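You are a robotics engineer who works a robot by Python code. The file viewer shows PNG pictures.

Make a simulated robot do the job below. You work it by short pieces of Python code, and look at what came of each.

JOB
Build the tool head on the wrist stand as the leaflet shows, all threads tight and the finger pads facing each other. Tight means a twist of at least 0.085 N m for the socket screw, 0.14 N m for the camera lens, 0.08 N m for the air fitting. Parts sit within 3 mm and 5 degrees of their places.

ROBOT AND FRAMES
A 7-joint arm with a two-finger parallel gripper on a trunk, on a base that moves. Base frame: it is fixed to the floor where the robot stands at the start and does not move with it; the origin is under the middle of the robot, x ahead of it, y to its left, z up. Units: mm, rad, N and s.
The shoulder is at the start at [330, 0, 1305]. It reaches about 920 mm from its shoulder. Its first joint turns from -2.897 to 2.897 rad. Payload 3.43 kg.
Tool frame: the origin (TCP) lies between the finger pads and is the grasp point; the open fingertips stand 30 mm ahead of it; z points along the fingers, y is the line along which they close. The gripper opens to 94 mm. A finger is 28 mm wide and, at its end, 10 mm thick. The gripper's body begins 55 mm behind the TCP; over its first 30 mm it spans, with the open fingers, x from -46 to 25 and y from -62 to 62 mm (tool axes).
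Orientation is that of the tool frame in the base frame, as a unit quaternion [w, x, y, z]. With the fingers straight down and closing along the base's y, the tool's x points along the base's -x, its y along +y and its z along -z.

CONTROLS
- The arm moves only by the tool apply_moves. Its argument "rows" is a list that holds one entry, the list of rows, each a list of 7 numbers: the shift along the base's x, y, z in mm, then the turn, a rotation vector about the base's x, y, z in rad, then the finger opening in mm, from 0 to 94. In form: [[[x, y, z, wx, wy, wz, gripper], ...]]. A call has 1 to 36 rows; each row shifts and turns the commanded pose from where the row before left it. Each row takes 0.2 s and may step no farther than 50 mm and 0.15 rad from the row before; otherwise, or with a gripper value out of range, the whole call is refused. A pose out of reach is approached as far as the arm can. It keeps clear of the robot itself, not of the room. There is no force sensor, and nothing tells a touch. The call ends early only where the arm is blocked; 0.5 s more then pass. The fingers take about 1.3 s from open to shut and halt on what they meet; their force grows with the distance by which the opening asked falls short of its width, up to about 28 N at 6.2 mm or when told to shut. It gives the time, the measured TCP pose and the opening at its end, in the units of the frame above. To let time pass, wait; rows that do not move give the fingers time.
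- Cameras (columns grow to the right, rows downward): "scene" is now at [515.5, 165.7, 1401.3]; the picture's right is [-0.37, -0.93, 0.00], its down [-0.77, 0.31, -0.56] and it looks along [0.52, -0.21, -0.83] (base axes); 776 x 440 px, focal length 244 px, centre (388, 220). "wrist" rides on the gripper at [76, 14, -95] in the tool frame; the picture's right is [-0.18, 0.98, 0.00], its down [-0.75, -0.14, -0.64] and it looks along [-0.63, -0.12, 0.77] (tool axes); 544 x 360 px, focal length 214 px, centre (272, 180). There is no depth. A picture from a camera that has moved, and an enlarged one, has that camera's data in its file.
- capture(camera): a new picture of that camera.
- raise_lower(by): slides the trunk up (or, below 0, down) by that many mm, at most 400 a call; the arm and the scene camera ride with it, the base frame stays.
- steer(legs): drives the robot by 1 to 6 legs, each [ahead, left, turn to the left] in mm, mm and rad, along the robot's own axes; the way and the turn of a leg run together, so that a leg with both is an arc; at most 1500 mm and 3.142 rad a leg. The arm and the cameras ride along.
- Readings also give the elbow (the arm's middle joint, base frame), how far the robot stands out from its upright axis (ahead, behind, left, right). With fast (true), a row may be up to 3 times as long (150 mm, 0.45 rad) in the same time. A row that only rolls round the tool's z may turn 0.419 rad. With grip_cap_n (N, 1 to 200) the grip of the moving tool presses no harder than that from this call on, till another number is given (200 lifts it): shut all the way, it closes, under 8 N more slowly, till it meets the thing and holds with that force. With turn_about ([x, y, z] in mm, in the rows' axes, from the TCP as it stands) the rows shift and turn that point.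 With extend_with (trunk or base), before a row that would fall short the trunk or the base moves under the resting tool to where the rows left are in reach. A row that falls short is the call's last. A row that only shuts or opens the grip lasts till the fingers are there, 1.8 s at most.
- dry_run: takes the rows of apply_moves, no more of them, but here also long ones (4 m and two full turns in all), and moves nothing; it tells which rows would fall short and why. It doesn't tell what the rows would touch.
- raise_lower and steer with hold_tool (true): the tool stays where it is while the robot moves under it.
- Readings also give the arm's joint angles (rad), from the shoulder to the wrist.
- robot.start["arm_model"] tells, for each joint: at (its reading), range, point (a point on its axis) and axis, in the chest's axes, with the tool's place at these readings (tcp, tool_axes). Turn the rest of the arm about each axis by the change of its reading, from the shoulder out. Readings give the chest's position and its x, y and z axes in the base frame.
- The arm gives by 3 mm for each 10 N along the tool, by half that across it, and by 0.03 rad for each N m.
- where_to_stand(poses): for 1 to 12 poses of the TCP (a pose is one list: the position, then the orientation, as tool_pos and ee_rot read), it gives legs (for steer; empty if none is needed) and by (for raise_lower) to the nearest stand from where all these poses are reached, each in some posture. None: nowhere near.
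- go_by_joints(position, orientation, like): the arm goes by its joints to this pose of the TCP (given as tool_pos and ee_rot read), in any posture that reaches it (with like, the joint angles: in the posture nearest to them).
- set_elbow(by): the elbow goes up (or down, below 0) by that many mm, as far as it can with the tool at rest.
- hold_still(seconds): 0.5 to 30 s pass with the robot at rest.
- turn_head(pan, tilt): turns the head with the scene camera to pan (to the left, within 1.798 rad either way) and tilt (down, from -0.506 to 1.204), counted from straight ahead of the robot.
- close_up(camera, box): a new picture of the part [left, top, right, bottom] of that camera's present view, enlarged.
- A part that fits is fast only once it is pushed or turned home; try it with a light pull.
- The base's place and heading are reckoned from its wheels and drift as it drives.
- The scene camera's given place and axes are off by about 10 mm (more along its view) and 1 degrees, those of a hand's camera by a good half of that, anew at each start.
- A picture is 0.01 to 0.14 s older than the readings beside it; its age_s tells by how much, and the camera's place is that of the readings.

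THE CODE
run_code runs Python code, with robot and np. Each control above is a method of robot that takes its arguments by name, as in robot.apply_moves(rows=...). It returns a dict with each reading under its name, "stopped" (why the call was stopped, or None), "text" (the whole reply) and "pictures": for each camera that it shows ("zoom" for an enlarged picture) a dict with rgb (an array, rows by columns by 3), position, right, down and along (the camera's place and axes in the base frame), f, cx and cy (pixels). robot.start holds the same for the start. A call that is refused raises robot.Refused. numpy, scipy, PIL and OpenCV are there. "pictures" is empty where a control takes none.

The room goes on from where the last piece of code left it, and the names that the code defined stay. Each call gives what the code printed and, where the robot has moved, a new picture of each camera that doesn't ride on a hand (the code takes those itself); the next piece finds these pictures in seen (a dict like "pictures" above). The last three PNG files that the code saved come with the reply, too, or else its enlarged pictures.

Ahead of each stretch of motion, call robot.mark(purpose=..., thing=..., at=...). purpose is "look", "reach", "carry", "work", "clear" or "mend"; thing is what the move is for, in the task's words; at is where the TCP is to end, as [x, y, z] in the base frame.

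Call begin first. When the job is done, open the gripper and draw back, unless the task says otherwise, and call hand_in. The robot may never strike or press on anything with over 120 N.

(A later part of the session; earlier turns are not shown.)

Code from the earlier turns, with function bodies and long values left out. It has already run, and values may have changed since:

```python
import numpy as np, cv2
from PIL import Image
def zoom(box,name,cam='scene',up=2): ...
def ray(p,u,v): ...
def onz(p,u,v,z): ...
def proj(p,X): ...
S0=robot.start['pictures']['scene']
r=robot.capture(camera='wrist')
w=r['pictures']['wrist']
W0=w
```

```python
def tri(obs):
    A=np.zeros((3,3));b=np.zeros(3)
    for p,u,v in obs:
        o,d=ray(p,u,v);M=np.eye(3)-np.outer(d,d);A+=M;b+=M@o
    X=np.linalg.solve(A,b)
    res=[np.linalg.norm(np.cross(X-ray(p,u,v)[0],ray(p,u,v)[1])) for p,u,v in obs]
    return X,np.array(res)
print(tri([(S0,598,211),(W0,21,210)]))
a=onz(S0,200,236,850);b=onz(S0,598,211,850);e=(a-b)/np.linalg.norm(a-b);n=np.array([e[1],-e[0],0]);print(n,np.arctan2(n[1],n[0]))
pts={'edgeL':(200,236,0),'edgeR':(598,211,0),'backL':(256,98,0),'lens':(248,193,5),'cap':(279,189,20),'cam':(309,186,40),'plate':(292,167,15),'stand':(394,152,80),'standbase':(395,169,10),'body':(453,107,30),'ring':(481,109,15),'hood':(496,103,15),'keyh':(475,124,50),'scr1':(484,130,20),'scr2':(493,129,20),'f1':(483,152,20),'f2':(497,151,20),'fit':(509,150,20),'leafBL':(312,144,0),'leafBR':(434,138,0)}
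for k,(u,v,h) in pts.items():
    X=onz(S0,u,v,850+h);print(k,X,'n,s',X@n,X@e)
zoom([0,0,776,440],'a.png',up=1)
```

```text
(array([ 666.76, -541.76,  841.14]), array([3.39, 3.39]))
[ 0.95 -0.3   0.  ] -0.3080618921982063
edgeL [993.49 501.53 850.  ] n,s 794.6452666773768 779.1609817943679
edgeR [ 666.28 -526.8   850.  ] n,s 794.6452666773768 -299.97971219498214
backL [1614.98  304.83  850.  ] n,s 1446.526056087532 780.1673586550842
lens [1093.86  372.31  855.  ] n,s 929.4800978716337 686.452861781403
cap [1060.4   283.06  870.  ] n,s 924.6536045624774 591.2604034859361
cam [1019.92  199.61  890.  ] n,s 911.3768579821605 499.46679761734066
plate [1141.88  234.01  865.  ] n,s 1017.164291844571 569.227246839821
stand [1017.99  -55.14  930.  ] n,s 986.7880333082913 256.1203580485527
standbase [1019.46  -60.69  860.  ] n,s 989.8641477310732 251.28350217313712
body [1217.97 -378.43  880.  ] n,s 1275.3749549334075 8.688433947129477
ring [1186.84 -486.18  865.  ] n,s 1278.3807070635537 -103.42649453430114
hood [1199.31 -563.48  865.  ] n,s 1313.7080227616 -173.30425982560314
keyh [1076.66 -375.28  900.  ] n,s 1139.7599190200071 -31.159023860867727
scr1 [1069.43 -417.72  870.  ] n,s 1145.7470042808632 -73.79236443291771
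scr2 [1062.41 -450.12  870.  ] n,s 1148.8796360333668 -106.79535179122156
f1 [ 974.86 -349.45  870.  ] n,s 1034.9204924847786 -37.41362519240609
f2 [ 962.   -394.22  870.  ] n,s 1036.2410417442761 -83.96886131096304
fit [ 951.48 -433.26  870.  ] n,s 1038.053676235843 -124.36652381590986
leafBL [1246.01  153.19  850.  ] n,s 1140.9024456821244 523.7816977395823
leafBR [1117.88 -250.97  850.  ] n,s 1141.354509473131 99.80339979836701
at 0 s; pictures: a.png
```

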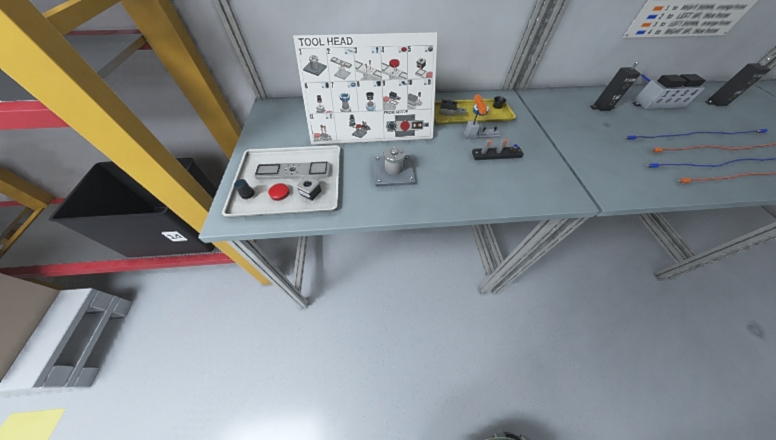

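```python
from scipy.spatial.transform import Rotation as Rot
from scipy.optimize import least_squares
AM=robot.start['arm_model']
Q0=np.array(AM['at']);AX=np.array(AM['axis']);AX/=np.linalg.norm(AX,axis=1)[:,None];PT=np.array(AM['point']);RG=np.array(AM['range'])
def fk(q,full=False):
    R=np.eye(3);t=np.zeros(3);P=[]
    for i in range(7):
        P.append(R@PT[i]+t)
        Ri=Rot.from_rotvec(AX[i]*(q[i]-Q0[i])).as_matrix()
        t=t+R@(PT[i]-Ri@PT[i]);R=R@Ri
    p=R@np.array(AM['tcp'])+t;Rt=R@np.array(AM['tool_axes']).T
    return (p,Rt,np.array(P)) if full else (p,Rt)
RH=np.diag([-1.,1,-1])
def Rz(a): return Rot.from_rotvec([0,0,a]).as_matrix()
def Rdown(psi): return Rz(psi)@RH
def quat(R):
    x,y,z,w=Rot.from_matrix(R).as_quat();return [w,x,y,z]
def Rq(q): return Rot.from_quat([q[1],q[2],q[3],q[0]]).as_matrix()
def ik(p,R,q0,ez=None):
    def f(q):
        pp,RR,P=fk(q,True)
        r=list(pp-p)+list(300*Rot.from_matrix(RR@R.T).as_rotvec())
        if ez is not None: r.append(0.05*(P[3][2]-ez))
        return np.r_[r,0.01*(q-q0)]
    s=least_squares(f,np.clip(q0,RG[:,0]+1e-3,RG[:,1]-1e-3),bounds=(RG[:,0],RG[:,1]))
    return s.x,np.linalg.norm(s.fun[:6]),fk(s.x,True)[2][3]
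sh=np.array([650,40,1215.])
H=-0.308
for name,P,psi in [('plate',[1142,234,1000],H+np.pi/2),('plate',[1142,234,1000],H-np.pi/2),('stand',[1018,-58,970],H),('key',[1018,-58,1100],H),('scr',[1062,-450,905],H),('lens',[1094,372,900],H)]:
    for q0 in ([0.6,1.4,-1.4,1.6,1.6,-1.6,0],[0.6,1.4,-1.4,1.6,-1.6,1.6,0]):
        print(name,round(psi,2),*ik(np.array(P)-sh,Rdown(psi),np.array(q0),ez=-40))
r=robot.dry_run(rows=[[[500,-170,-150,0,0,-1.8,94]]]);print(r['text'])
```

```text
plate 1.26 [ 0.43  1.46 -1.5   1.88  1.48 -1.67  0.19] 2.069486687277303e-07 [ 351.06 -118.87  -40.  ]
plate 1.26 [ 0.39  1.45 -1.45  1.46 -1.7   1.68  2.94] 1.3949340646501171e-06 [ 355.41 -105.12  -40.  ]
plate -1.88 [ 0.13  2.16 -2.29  1.77  2.24 -0.87  3.  ] 17.3620278656767 [322.2  -14.48 187.1 ]
plate -1.88 [ 0.39  1.45 -1.45  1.46 -1.7   1.68 -0.2 ] 2.029432449857651e-07 [ 355.4  -105.15  -40.  ]
stand -0.31 [ 1.31  1.47 -1.66  2.42  1.44 -1.59  1.42] 9.907380707876362e-07 [ 130.23 -347.19  -40.  ]
stand -0.31 [ 1.27  1.47 -1.61  2.01 -1.68  1.58 -2.09] 1.1380942373140655e-06 [ 144.83 -341.35  -40.  ]
key -0.31 [ 1.23  1.42 -1.17  2.39  1.77 -1.95  1.48] 9.425270469441262e-07 [ 156.14 -336.32  -40.  ]
key -0.31 [ 1.18  1.43 -1.19  1.99 -1.56  1.98 -2.06] 1.038840160287542e-06 [ 171.13 -328.94  -40.  ]
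scr -0.31 [ 1.39  1.48 -1.75  1.28  1.53 -1.38  0.21] 3.054924059478452e-07 [ 101.04 -356.8   -40.  ]
scr -0.31 [ 1.42  1.55 -1.85  1.13 -1.57  1.26 -3.  ] 59.40602935277503 [  89.78 -361.61  -17.4 ]
lens -0.31 [ 0.09  1.48 -1.79  1.73  1.45 -1.37  1.97] 1.146684780022887e-06 [370.56   2.83 -40.  ]
lens -0.31 [ 0.05  1.48 -1.76  1.29 -1.6   1.36 -1.58] 1.100065482818155e-06 [370.13  17.93 -40.  ]
every row is in reach
at 0 s; pictures: scene
```

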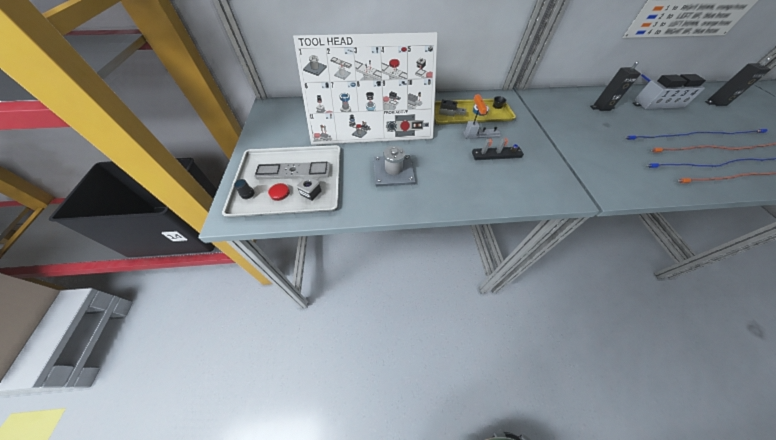

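```python
def zc(cam,u,v,k=6):
    W,Hh=(776,440) if cam=='scene' else (544,360)
    w,h=W/k,Hh/k
    u=min(max(u,w/2),W-w/2);v=min(max(v,h/2),Hh-h/2)
    return robot.close_up(camera=cam,box=[u-w/2,v-h/2,u+w/2,v+h/2])['pictures']['zoom']
def save(p,name,up=2):
    im=Image.fromarray(p['rgb'] if isinstance(p,dict) else p)
    if up!=1: im=im.resize((int(im.width*up),int(im.height*up)),Image.LANCZOS)
    im.save(name)
Z0={k:zc('scene',*uv) for k,uv in dict(tray=(280,182),stand=(395,165),right=(485,125),leaf=(400,120)).items()}
robot.mark(purpose='reach',thing='adapter plate on the white tray',at=[690,400,1230])
r=robot.steer(legs=[[320,40,0]]);print(r['text'])
```

```text
clock: 3.0
tool_pos: [688.3, 406.2, 1232.0]
ee_rot: [0.0, 0.0, 1.0, 0.0]
opening: 94.1
joint angles: [-2.386, 1.501, 1.131, 2.002, -1.696, -2.0, 0.372]
elbow: [404.0, 324.7, 1297.7]
trunk travel left (down, up): [-500.0, 110.0]
robot x, y, heading: [317.7, 45.9, 0.002]
stands out: [552.0, 450.0, 472.0, 308.0]
chest position: [648.7, 41.5, 1304.0]
chest axes: [[1.0, -0.0005, -0.0001], [0.0005, 1.0, -0.0001], [0.0001, 0.0001, 1.0]]
head pan, tilt: [-0.382, 0.983]
at 3 s; pictures: scene, 020_zoom.png, 021_zoom.png, 022_zoom.png
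```

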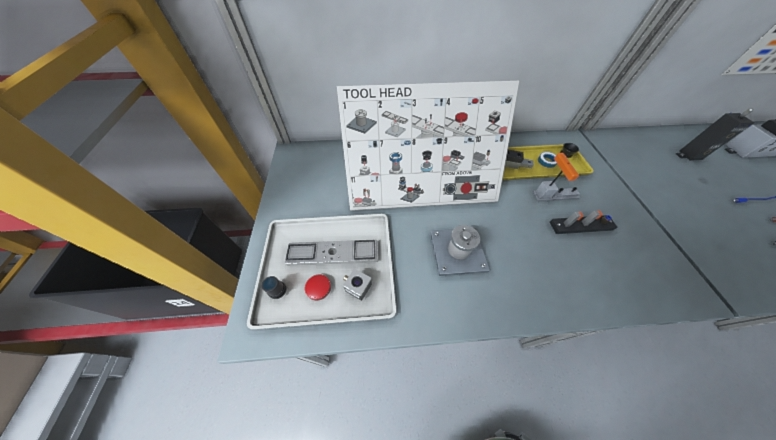

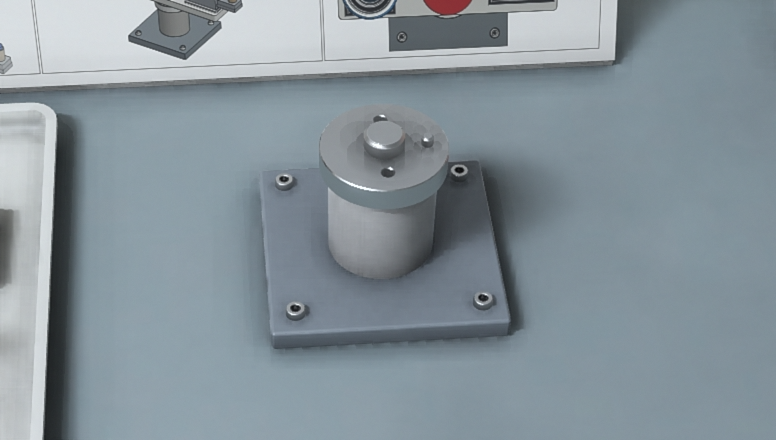

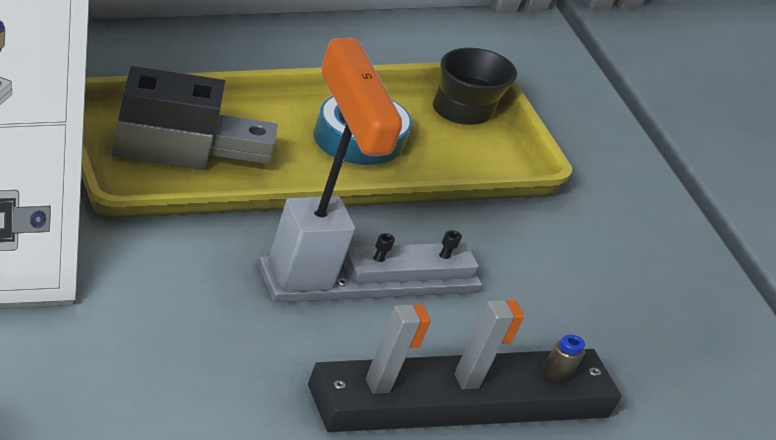

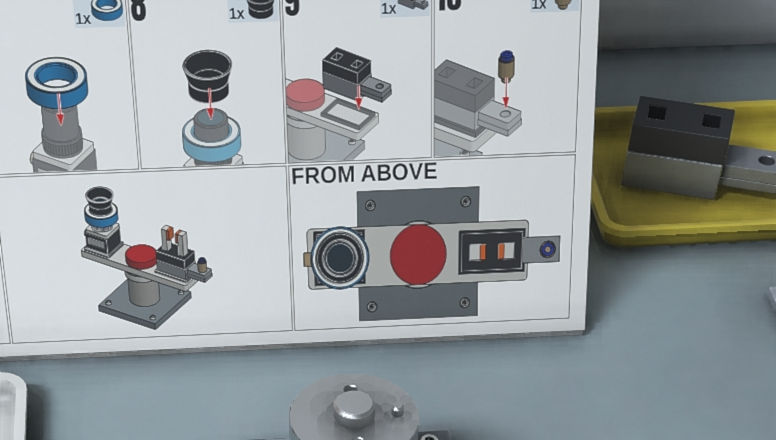

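```python
S1=seen['scene'];print({k:v for k,v in S1.items() if k!='rgb'})
Z1={k:zc('scene',*uv) for k,uv in dict(tray=(322,268),stand=(461,248),right=(550,176),fing=(580,215),leaf=(465,185)).items()}
save(Z1['tray'],'a.png');save(Z1['stand'],'b.png');save(Z1['right'],'c.png')
for i in range(3):
    r=robot.capture(camera='wrist');print(r.keys(),repr(r['pictures']['wrist']['position'].tolist()),r['pictures']['wrist']['along'].tolist(),r.get('tool_pos'))
save(Z1['tray'],'a.png');save(Z1['stand'],'b.png');save(Z1['right'],'c.png')
```

```text
{'position': array([ 833.9,  208.2, 1401.2]), 'right': array([-0.37, -0.93,  0.  ]), 'down': array([-0.77,  0.31, -0.56]), 'along': array([ 0.52, -0.21, -0.83]), 'f': 243.6, 'cx': 388.0, 'cy': 220.0, 'age_s': 0.049}
dict_keys(['stopped', 'text', 'taken', 'pictures']) [613.6, 419.5, 1326.5] [0.6297, -0.1194, -0.7676] None
dict_keys(['stopped', 'text', 'taken', 'pictures']) [613.6, 419.5, 1326.5] [0.6297, -0.1194, -0.7676] None
dict_keys(['stopped', 'text', 'taken', 'pictures']) [613.6, 419.5, 1326.5] [0.6297, -0.1194, -0.7676] None
at 3 s; pictures: a.png, b.png, c.png
```

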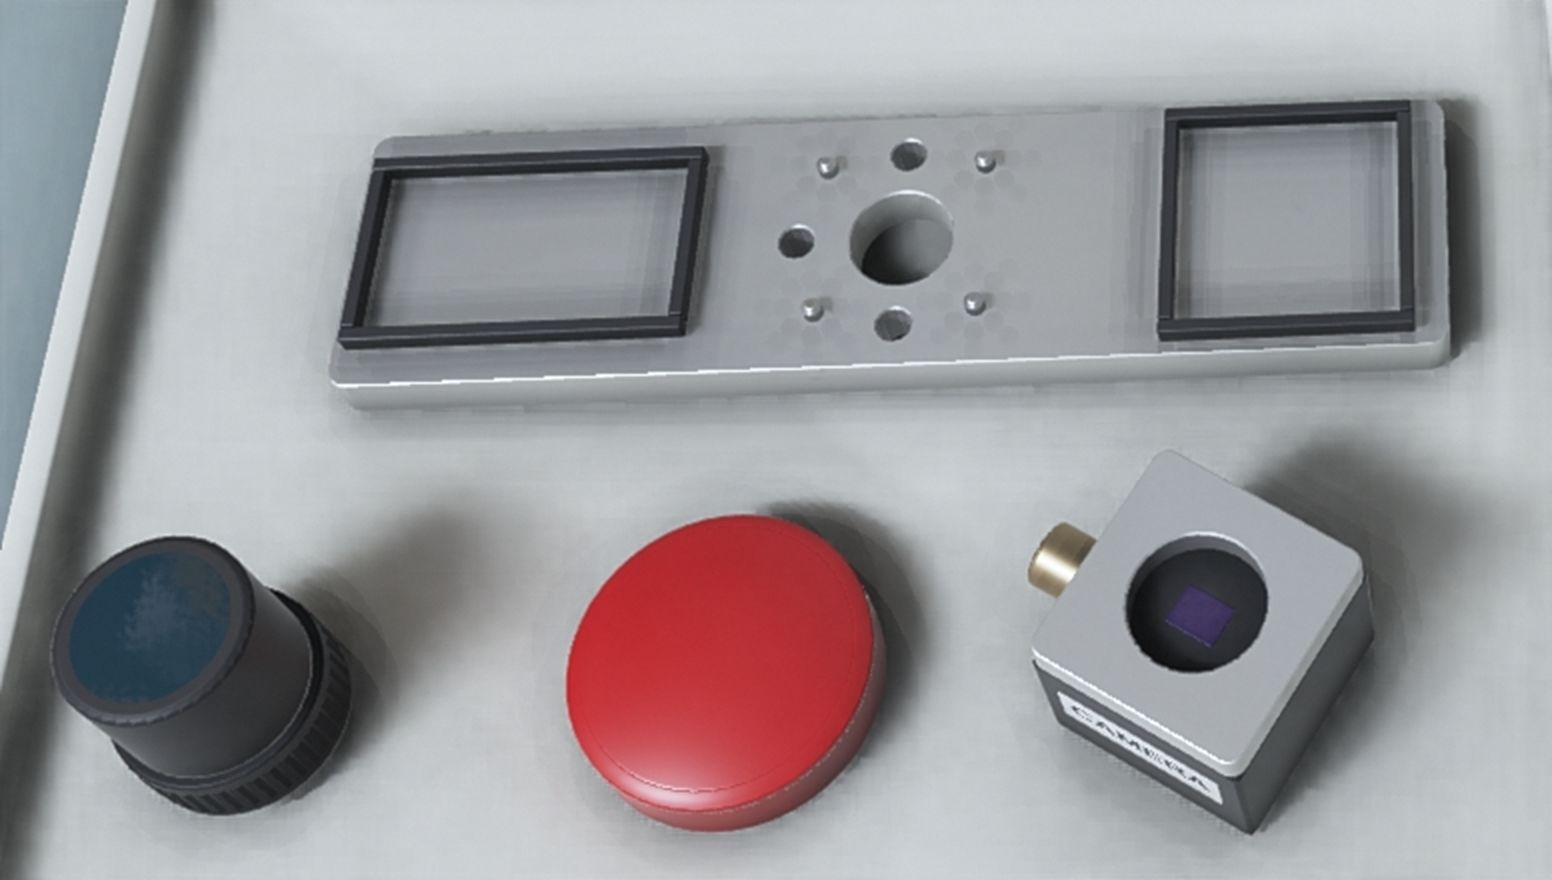

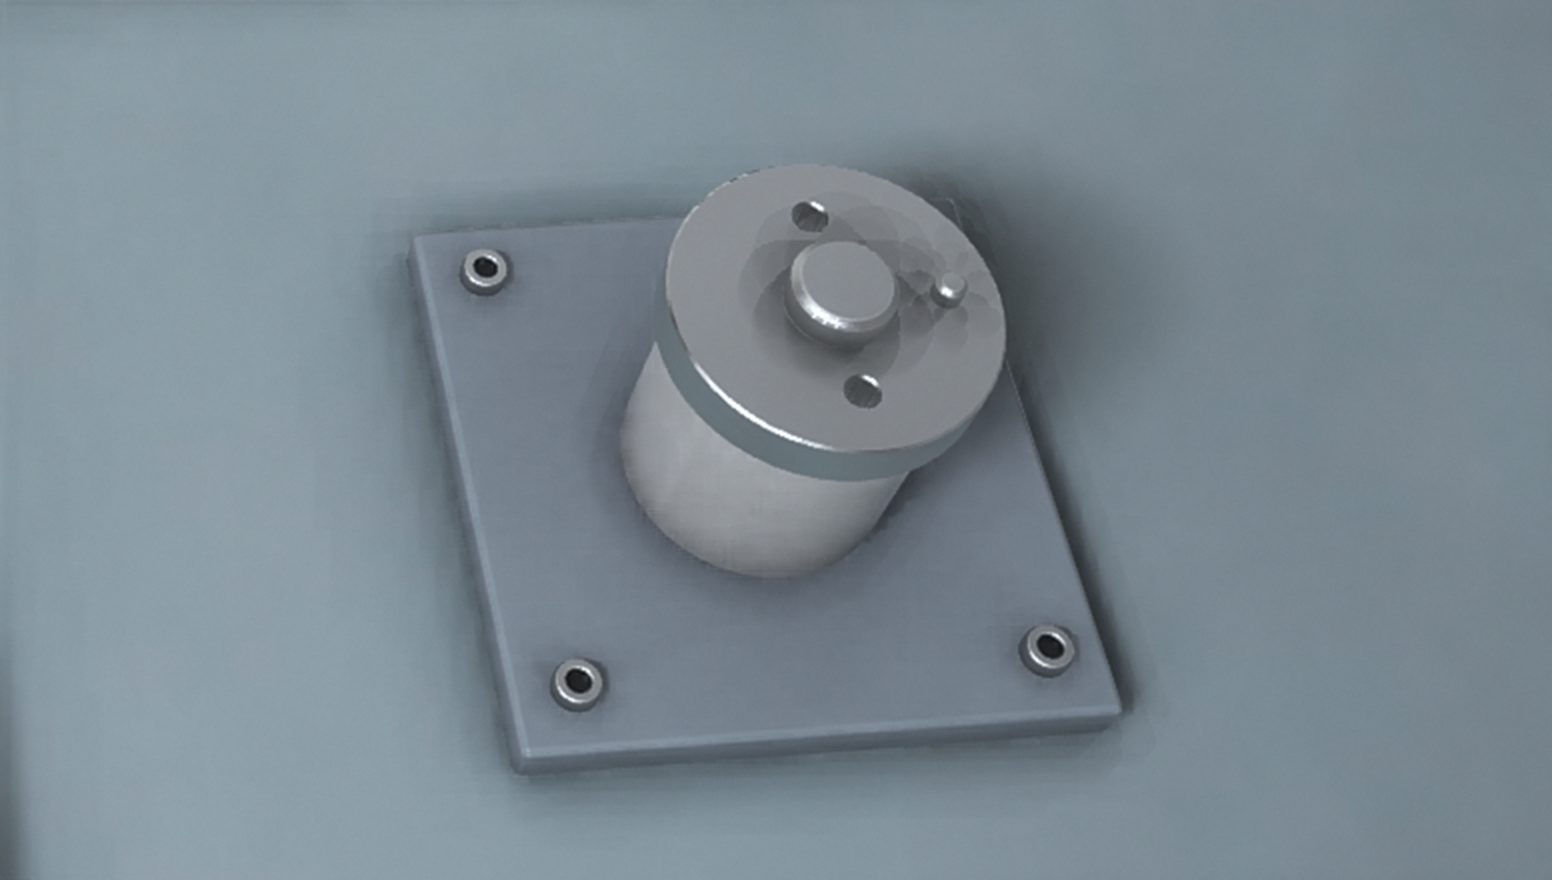

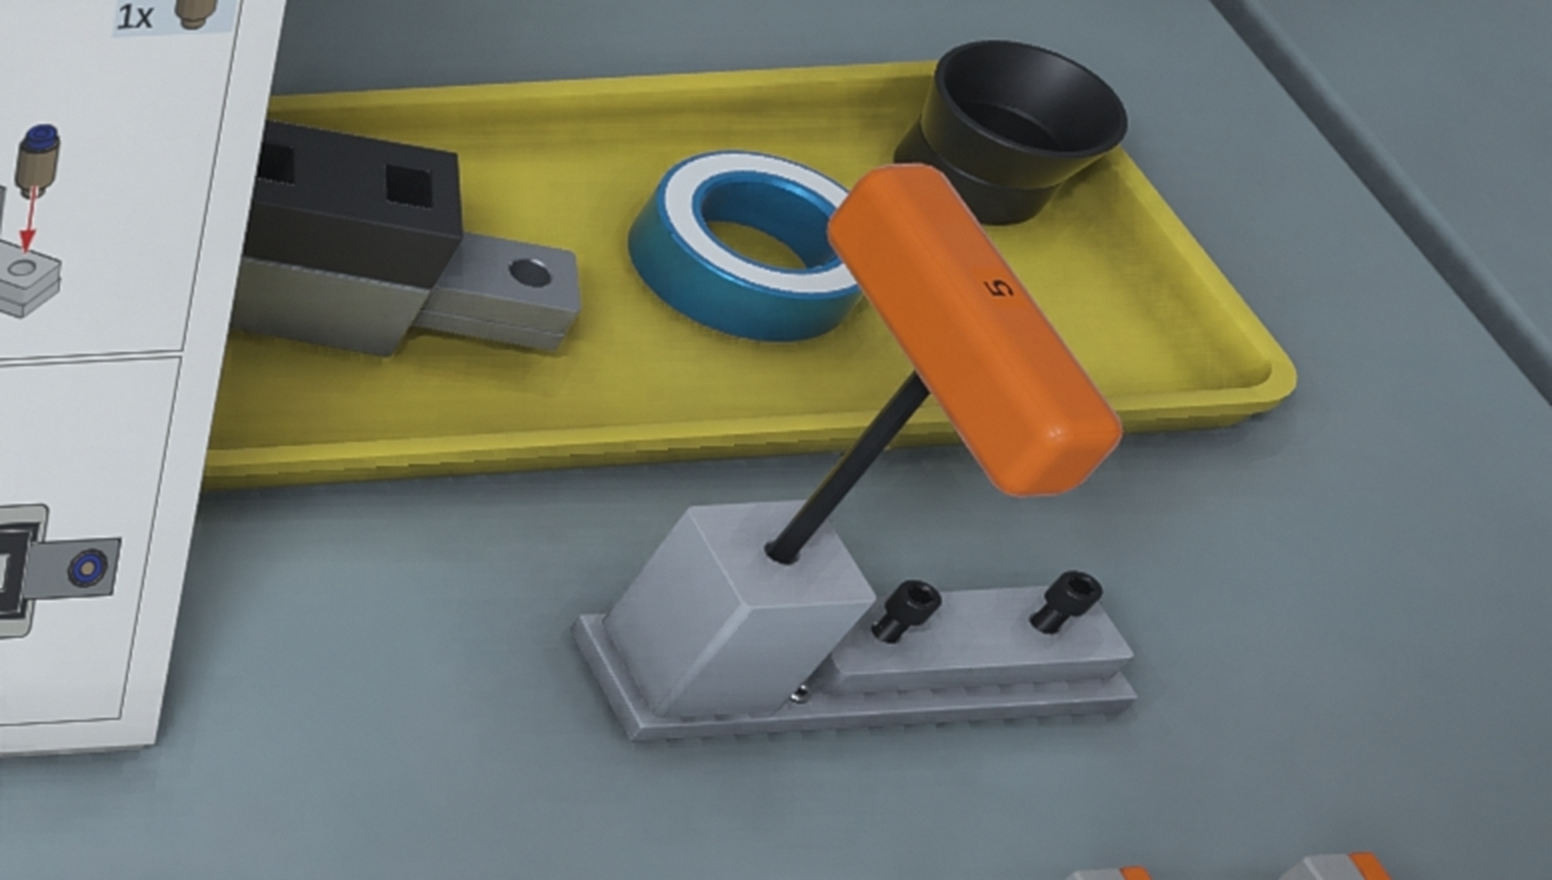

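```python
save(Z0['tray'],'a.png');save(Z0['stand'],'b.png');save(Z0['right'],'c.png')
```

```text
at 3 s; pictures: a.png, b.png, c.png
```

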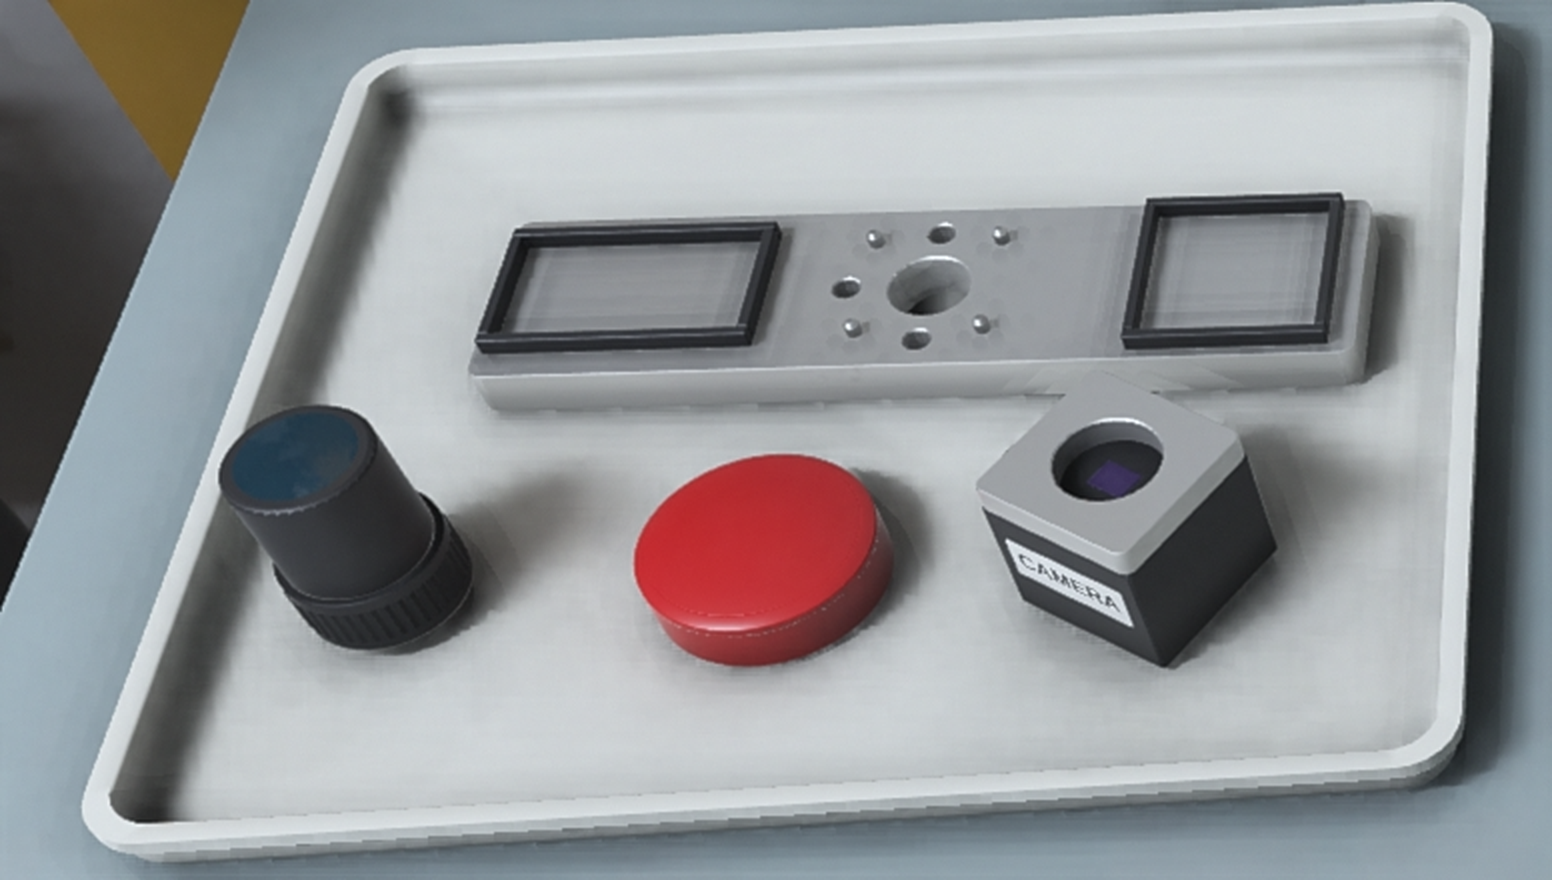

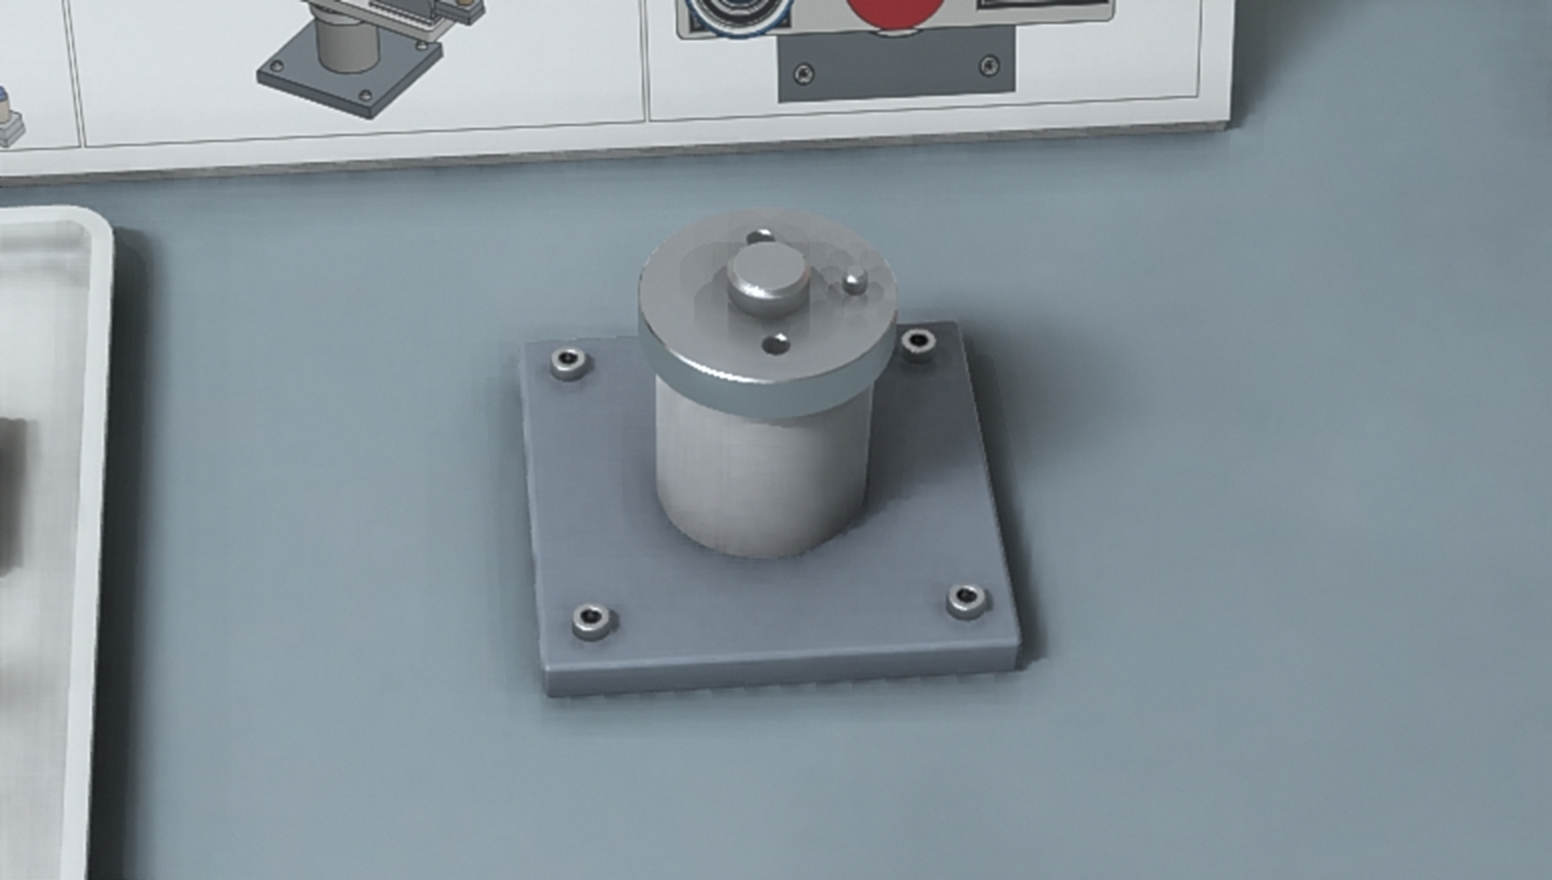

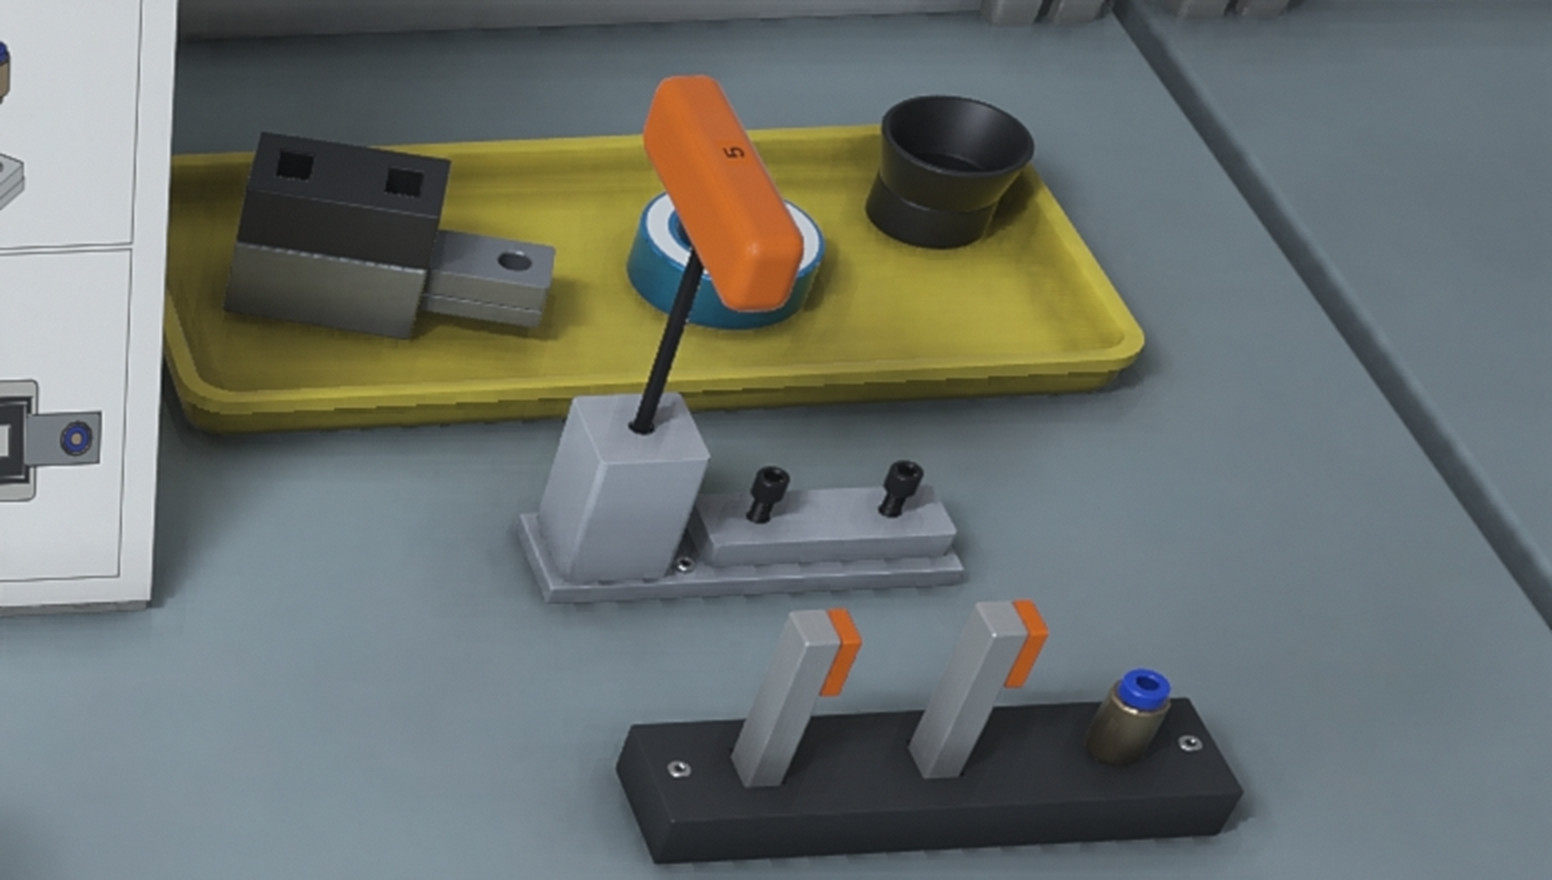

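```python
M={ # name:(tile,(U0,V0),(U1,V1)) in 2x pictures
'pl_c':('tray',(929,285),(901,237)),'pl_pin':('tray',(846,287),(796,241.5)),'pl_far':('tray',(941,233),(909,155)),'pl_near':('tray',(916,338),(893,324)),
'pl_fr1':('tray',(1342,194),(1410,100)),'pl_fr2':('tray',(1148,199),(1166,109)),'pl_fr3':('tray',(780,223),(708,147)),
'cam_hole':('tray',(1107,459),(1197,602)),'cam_bot':('tray',(1166,667),(1252,833)),'cam_sens':('tray',(1113,479),(1200,616)),
'lens_top':('tray',(296,457),(150,627)),'cap_top':('tray',(756,536),(720,657)),
'st_near':('stand',(776,344),(863,391)),'st_boss':('stand',(769,264),(845,281)),'st_pin':('stand',(854,275),(951,282)),
'st_b1':('stand',(568,358),(486,267)),'st_b2':('stand',(590,616),(578,680)),'st_b3':('stand',(966,596),(1050,646)),'st_cb':('stand',(548,697),(519,774)),'st_ct':('stand',(548,667),(523,752)),
'kh_hole':('right',(642,428),(782,552)),'kh_c':('right',(605,463),(750,607)),'kh_c2':('right',(709,457),(875,601)),'kh_scr':('right',(686,564),(799,693)),'kh_b':('right',(549,602),(636,741)),
'key5':('right',(734,152),(1001,289)),'keycorner':('right',(757,244),(1053,433)),'s1':('right',(772,477),(918,595)),'s2':('right',(905,471),(1079,586)),'s1h':('right',(758,515),(886,631)),'s2h':('right',(890,510),(1045,621)),
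'body_hole':('right',(514,260),(530,272)),'body_c':('right',(450,160),(457,154)),'body_b':('right',(412,337),(389,355)),'hood':('right',(957,137),(1031,97)),
}
def adj(p,dR,dt=np.zeros(3),Rw=np.eye(3)):
    q=dict(p);C=np.array([p['right'],p['down'],p['along']]).T
    C=Rw@C@Rot.from_rotvec(dR).as_matrix()
    q['right'],q['down'],q['along']=C.T;q['position']=np.array(p['position'])+dt;return q
def solve(x):
    out={};res=[]
    for k,(t,a,b) in M.items():
        p0=adj(Z0[t],x[:3],np.array([x[3],x[4],0]),Rz(x[5]));p1=adj(Z1[t],x[:3])
        X,rs=tri([(p0,a[0]/2,a[1]/2),(p1,b[0]/2,b[1]/2)]);out[k]=X
        res+=list(proj(p0,X)-np.array(a)/2)+list(proj(p1,X)-np.array(b)/2)
    return out,res
def f(x):
    o,res=solve(x)
    return np.r_[np.array(res)/0.5,x[:3]/0.015,x[3:5]/4,x[5]/0.005,(o['st_cb'][2]-o['kh_b'][2])/1,(o['st_b1'][2]-o['st_b2'][2])/.5,(o['st_b3'][2]-o['st_b2'][2])/.5,(o['pl_fr1'][2]-o['pl_fr3'][2])/.7,(o['cam_bot'][2]-o['body_b'][2])/1]
s=least_squares(f,np.zeros(6),loss='soft_l1');print(s.x*[1000,1000,1000,1,1,1000]);P0,res=solve(s.x);print(np.std(res))
xs=s.x
d=P0['st_b3']-P0['st_b2'];print('stand yaw',np.arctan2(d[1],d[0])+np.pi/2,np.linalg.norm(d))
d=P0['s2h']-P0['kh_hole'];print('holder yaw',np.arctan2(d[1],d[0])+np.pi/2)
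d=P0['pl_fr1']-P0['pl_fr2'];print('plate yaw',np.arctan2(d[1],d[0])+np.pi/2)
for k,X in P0.items(): print(k,X,'n,s: %.1f %.1f'%(X@n,X@e))
```

```text
[  9.67   4.34 -10.    -0.04   1.1   -3.57]
0.35074338296024177
stand yaw -0.2969066090163677 94.42279982164438
holder yaw -0.29192805067544425
plate yaw -0.33224735993698484
pl_c [1133.91  229.31  868.34] n,s: 1011.0 562.3
pl_pin [1140.49  249.19  868.63] n,s: 1011.2 583.3
pl_far [1151.37  223.12  868.9 ] n,s: 1029.5 561.7
pl_near [1115.36  235.5   868.93] n,s: 991.5 562.6
pl_fr1 [1124.14  123.1   872.41] n,s: 1033.9 458.2
pl_fr2 [1140.57  170.7   872.34] n,s: 1035.1 508.5
pl_fr3 [1166.22  260.82  872.13] n,s: 1032.2 602.2
cam_hole [1027.73  197.19  897.66] n,s: 919.6 499.5
cam_bot [997.87 200.01 856.82] n,s: 890.2 493.2
cam_sens [1027.5   197.43  891.25] n,s: 919.3 499.7
lens_top [1086.51  367.49  905.96] n,s: 923.9 679.6
cap_top [1059.92  281.53  871.54] n,s: 924.7 589.7
st_near [1008.43  -56.62  928.04] n,s: 978.1 251.8
st_boss [1026.91  -62.07  935.69] n,s: 997.4 252.2
st_pin [1021.14  -82.52  931.2 ] n,s: 998.1 231.0
st_b1 [1085.54  -30.95  868.48] n,s: 1043.8 299.7
st_b2 [995.57  -3.25 868.38] n,s: 949.7 298.8
st_b3 [967.94 -93.55 868.2 ] n,s: 950.7 204.4
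st_cb [986.89  11.48 853.56] n,s: 937.0 310.2
st_ct [988.18  11.22 862.6 ] n,s: 938.3 310.3
kh_hole [1095.33 -387.99  898.35] n,s: 1161.4 -37.6
kh_c [1084.32 -368.28  898.93] n,s: 1144.9 -22.2
kh_c2 [1075.25 -396.52  899.39] n,s: 1144.9 -51.8
kh_scr [1077.87 -405.25  859.65] n,s: 1150.0 -59.4
kh_b [1082.39 -362.59  854.92] n,s: 1141.4 -17.3
key5 [1094.21 -386.42  980.98] n,s: 1159.9 -36.5
keycorner [1060.82 -371.96  976.48] n,s: 1123.7 -32.8
s1 [1082.15 -430.37  880.14] n,s: 1161.7 -82.0
s2 [1070.24 -468.4   880.39] n,s: 1161.9 -121.8
s1h [1082.18 -430.59  867.09] n,s: 1161.8 -82.2
s2h [1070.77 -469.71  866.55] n,s: 1162.8 -122.9
body_hole [1206.83 -419.99  879.04] n,s: 1277.4 -34.3
body_c [1235.48 -408.42  898.67] n,s: 1301.2 -14.6
body_b [1211.25 -391.59  856.02] n,s: 1273.0 -5.9
hood [1209.45 -587.87  884.12] n,s: 1330.8 -193.5
at 3 s; pictures: none, as the robot has not moved
```

```python
H=-0.297
n=np.array([np.cos(H),np.sin(H),0]);e=np.array([-np.sin(H),np.cos(H),0]);ez=np.array([0,0,1.])
def ns(X): return np.array([X@n,X@e,X[2]])
print('post',ns(onz(S0,268,283,0)),ns(onz(S0,240,286,0)))
for nm,a,b in [('TL',(293,36),(337,86)),('TR',(437,33),(520,81)),('BL',(312,144),(351,211)),('BR',(434,138),(498,202))]:
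    X,rs=tri([(adj(S0,xs[:3],np.array([xs[3],xs[4],0]),Rz(xs[5])),*a),(adj(S1,xs[:3]),*b)]);print(nm,ns(X),rs)
for k in ['pl_c','st_boss','kh_hole','s1','s2']: print(k,ns(P0[k]))
sh=np.array([649,41,1195.])
qnow=np.array([-2.386,1.501,1.131,2.002,-1.696,-2.0,0.372])
tgt=np.array([1080,230,1050.])
for q0 in ([0.6,1.4,-1.4,1.6,-1.6,1.6,0],[0.6,1.4,-1.4,1.6,1.6,-1.6,2.9],[-1.2,1.4,1.4,1.6,-1.6,-1.6,1]):
    q,er,el=ik(tgt-sh,Rdown(H-np.pi/2),np.array(q0),ez=-10);print(q,er,el+sh)
    for t in np.linspace(0,1,6): print('   ',fk(qnow+(q-qnow)*t)[0]+sh)
```

```text
post [992.22 972.51   0.  ] [ 987.87 1132.53    0.  ]
TL [1299.57  510.73 1117.44] [1.03 1.03]
TR [1289.95   91.53 1120.36] [0.83 0.83]
BL [1141.1  506.7  861.1] [1.03 1.03]
BR [1147.57   85.82  856.04] [2.51 2.51]
pl_c [1017.16  551.11  868.34]
st_boss [1000.11  241.18  935.69]
kh_hole [1160.92  -50.45  898.35]
s1 [1160.72  -94.83  880.14]
s2 [1160.46 -134.68  880.39]
[ 0.44  1.52 -1.36  1.68 -1.6   1.79 -0.04] 1.1607989504518315e-07 [1000.54  -82.72 1185.  ]
    [ 688.77  402.76 1121.15]
    [ 968.4   327.08 1386.39]
    [ 865.99  196.69 1680.26]
    [ 683.71  391.89 1668.81]
    [ 871.78  539.96 1346.56]
    [1080.  230. 1050.]
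[ 0.39  2.16 -1.92  1.91  2.21 -1.1   3.  ] 53.2813742858813 [ 953.62  -45.45 1391.98]
    [ 688.77  402.76 1121.15]
    [ 886.56  461.05 1410.77]
    [ 808.3   381.87 1701.21]
    [ 677.31  526.95 1629.37]
    [ 911.93  571.39 1296.99]
    [1107.28  222.   1048.14]
[-1.26  1.52  1.36  1.68 -1.55 -1.79  1.46] 2.137422923150524e-07 [ 796.09  383.23 1185.  ]
    [ 688.77  402.76 1121.15]
    [ 773.73  405.84 1109.48]
    [ 859.67  389.51 1096.37]
    [ 942.15  353.85 1081.95]
    [1016.87  300.   1066.42]
    [1080.  230. 1050.]
at 3 s; pictures: none, as the robot has not moved
```

```python
def Rt(phi,tilt=0.):  # table yaw phi (0: camera on robot side); tilt>0 leans the hand's body toward its camera side
    return Rdown(H+phi)@Rot.from_rotvec([0,-tilt,0]).as_matrix()
print(Rt(np.pi/2,0.3)[:,2]@e)
cur_p=np.array([688.3,406.2,1232.0]);cur_R=RH.copy()
def dry(poses,p=None,R=None):
    p=cur_p if p is None else p;R=cur_R if R is None else R;rows=[]
    for P,RR in poses:
        rows.append(list(np.array(P)-p)+list(Rot.from_matrix(RR@R.T).as_rotvec())+[60]);p=np.array(P,float);R=RR
    return robot.dry_run(rows=[[[float(v) for v in r] for r in rows]])['text']
d2=np.pi/2
print(dry([([1134,229,1000],Rt(-d2)),([1134,229,888],Rt(-d2)),([1080,80,1020],Rt(0)),([1027,-62,960],Rt(d2)),([1070,-468,1000],Rt(d2)),([1070,-468,903],Rt(d2))]))
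print(dry([([1027,-62,1000],Rt(0)),([1027,-62,1000],Rt(d2)),([1080,-438,1000],Rt(d2,0.27)),([1080,-438,903],Rt(d2,0.27))]))
print(dry([([1027,-62,1100],Rt(0)),([1027,-62,1100],Rt(d2)),([1027,-62,1100],Rt(-d2+.1)),([1027,-62,1100],Rt(-3.7))]))
print(robot.where_to_stand(poses=[[1080,-438,903]+quat(Rt(d2,0.27)),[1070,-468,903]+quat(Rt(d2)),[1086,367,890]+quat(Rt(0)),[1027,-62,1100]+quat(Rt(0))]))
```

```text
0.29552020666133955
every row is in reach
would fall short: row 1, 2, 3, 4 (row 1: the arm would meet the robot's body; short by 488.0 mm and 0.227 rad; another posture of the arm reaches the last pose; with extend_with the robot looks for a place from which the rows are in reach)
would fall short: row 1, 2, 3, 4 (row 1: the arm would meet the robot's body; short by 464.0 mm and 0.244 rad; another posture of the arm reaches the last pose; with extend_with the robot looks for a place from which the rows are in reach)
{'stopped': None, 'text': 'legs: [[150.0, -75.0, 0.0]]\nby: 0.0', 'legs': [[150.0, -75.0, 0.0]], 'by': 0.0, 'pictures': {}}
at 3 s; pictures: scene
```

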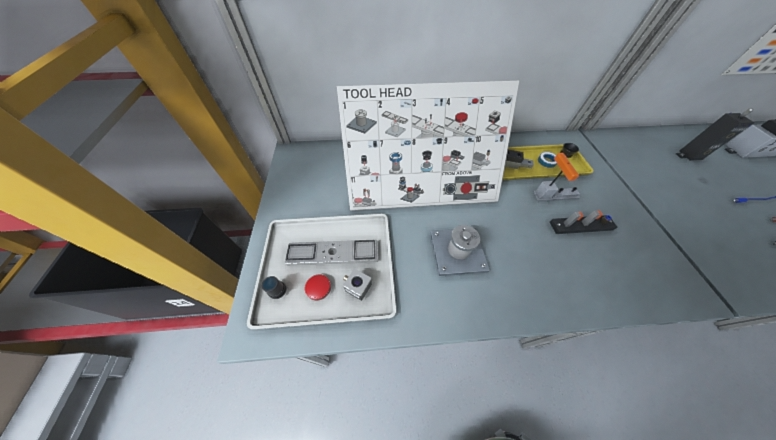

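```python
pre=[([1134,229,1000],Rt(-d2)),([1080,80,1020],Rt(0)),([1027,-62,960],Rt(d2))]
for t in (0,0.15,0.27):
    print(t,dry(pre+[([1080,-438,1000],Rt(d2,t)),([1080,-438,903],Rt(d2,t))]))
for z in (1100,1210):
  print(z,dry(pre+[([1027,-62,z],Rt(d2)),([1027,-62,z],Rt(-d2+.1)),([1027,-62,z],Rt(-3.7))]))
for t in (0.15,0.27):
    print('lowered',t,dry(pre+[([1080,-438,1100],Rt(d2,t)),([1080,-438,1013],Rt(d2,t))]))
```

```text
0 every row is in reach
0.15 every row is in reach
0.27 every row is in reach
1100 every row is in reach
1210 every row is in reach
lowered 0.15 every row is in reach
lowered 0.27 every row is in reach
at 3 s; pictures: scene
```

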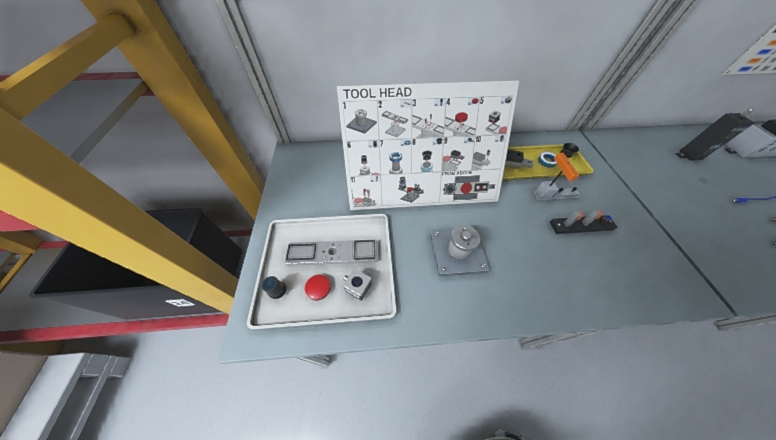

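```python
from scipy.spatial.transform import Slerp
from scipy.ndimage import gaussian_filter1d, map_coordinates, gaussian_filter
class St: pass
C=St();C.p=np.array([689.3,405.,1231.2]);C.R=RH.copy();C.g=94.;C.r=None
LOG=[]
def report(r,quiet=False):
    C.r=r;p=np.array(r['tool_pos']);R=Rq(r['ee_rot']);dr=Rot.from_matrix(R@C.R.T).as_rotvec()
    LOG.append(dict(cp=C.p.copy(),cR=C.R.copy(),p=p,R=R,q=r['joint angles'],g=r['opening'],t=r['clock']))
    if not quiet or r['stopped']: print('t=%.1f cmd'%r['clock'],C.p,'meas-cmd',p-C.p,'rot(mrad)',dr*1000,'open',r['opening'],'q',np.array(r['joint angles']),'elb',r['elbow'],'trunk',r['trunk travel left (down, up)'][1],'STOP:'+str(r['stopped']) if r['stopped'] else '')
    return dr
def send(rows,quiet=False,**kw):
    rows=[[float(v) for v in x] for x in rows]
    for i in range(0,len(rows),36):
        ch=rows[i:i+36];r=robot.apply_moves(rows=[ch],**kw)
        ta=kw.get('turn_about')
        for x in ch:
            C.p=C.p+np.array(x[:3]);C.R=Rot.from_rotvec(x[3:6]).as_matrix()@C.R;C.g=x[6]
        report(r,quiet)
        if r['stopped']: print(r['text']);break
    return r
def plan(way,v=45,w=0.14,blend=25,g=None,gspan=(0,1),ease=1.2):
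    # way: list of (P,R); rounded corners, eased ends
    Ps=[C.p]+[np.array(x[0],float) for x in way];Rs=[C.R]+[x[1] for x in way]
    T=[0]
    for i in range(len(way)):
        T.append(T[-1]+max(np.linalg.norm(Ps[i+1]-Ps[i])/v,Rot.from_matrix(Rs[i+1]@Rs[i].T).magnitude()/w,1e-3))
    T=np.array(T);tt=np.linspace(0,T[-1],600);Ps=np.array(Ps)
    P=np.stack([np.interp(tt,T,Ps[:,k]) for k in range(3)],1)
    if len(way)>1 and blend>0:
        sg=blend/v/(T[-1]/599)/2;m=int(min(4*sg,598))
        Pp=np.r_[2*P[0]-P[m:0:-1],P,2*P[-1]-P[-2:-m-2:-1]];P=gaussian_filter1d(Pp,sg,axis=0)[m:m+600];P[0]=Ps[0];P[-1]=Ps[-1]
    sl=Slerp(T,Rot.from_matrix(np.array(Rs)))
    N=max(1,int(np.ceil(T[-1]+(ease if T[-1]>1 else 0))))
    k=np.arange(N)+0.5;wv=np.minimum(1,np.minimum(k,N-k)/max(ease,1e-6)) if ease else np.ones(N)
    u=np.r_[0,np.cumsum(wv)]/wv.sum()*T[-1];u[-1]=T[-1]
    PP=np.stack([np.interp(u,tt,P[:,k]) for k in range(3)],1);RR=sl(np.clip(u,0,T[-1]))
    rows=[]
    for i in range(N):
        fr=np.clip(((i+1)/N-gspan[0])/max(gspan[1]-gspan[0],1e-6),0,1)
        gi=C.g if g is None else C.g+(g-C.g)*fr
        rows.append(list(PP[i+1]-PP[i])+list((RR[i+1]*RR[i].inv()).as_rotvec())+[gi])
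    return rows
def go(way,kw={},quiet=False,**k): return send(plan(way,**k),quiet=quiet,**kw)
def grip(g,**kw): return send([[0,0,0,0,0,0,g]],**kw)
SH={}
def snap(name,pts=(),k=4,scene=(),ks=6):
    s=dict(cp=C.p.copy(),cR=C.R.copy(),p=np.array(C.r['tool_pos']),R=Rq(C.r['ee_rot']),g=C.r['opening'])
    s['w']=robot.capture(camera='wrist')['pictures']['wrist'];s['s']=robot.capture(camera='scene')['pictures']['scene']
    s['z']=[zc('wrist',*(proj(s['w'],P) if len(P)==3 else P),k) for P in pts]
    s['sz']=[zc('scene',*(proj(s['s'],P) if len(P)==3 else P),ks) for P in scene]
    SH[name]=s;return s
robot.mark(purpose='reach',thing='adapter plate',at=[1134,229,888])
r=robot.raise_lower(by=-80);C.p=C.p+[0,0,-80];report(r)
Z2={k:zc('scene',*proj(robot.capture(camera='scene')['pictures']['scene'],P)) for k,P in dict(tray=[1095,250,870],stand=[1027,-62,900],right=[1130,-440,900],fing=[980,-400,880]).items()}
phiP=-0.332-H-d2
r=go([([960,290,1110],Rt(-0.6)),([1090,245,1030],Rt(-1.3))],g=80)
s=snap('a0');save(s['w'],'a.png')
```

```text
t=4.5 cmd [ 689.3  405.  1151.2] meas-cmd [-0.9  0.8  1.1] rot(mrad) [0. 0. 0.] open 94.1 q [-2.38  1.5   1.13  2.   -1.7  -2.    0.37] elb [399.2, 320.3, 1214.9] trunk 190.0 
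t=7.0 cmd [1090.  245. 1030.] meas-cmd [-143.9   51.4   82.5] rot(mrad) [  4.36   1.39 743.08] open 85.9 q [-1.72  1.89  1.55  1.96 -1.87 -1.47  0.63] elb [636.5, 398.4, 1340.5] trunk 190.0
at 7 s; pictures: scene, a.png
```

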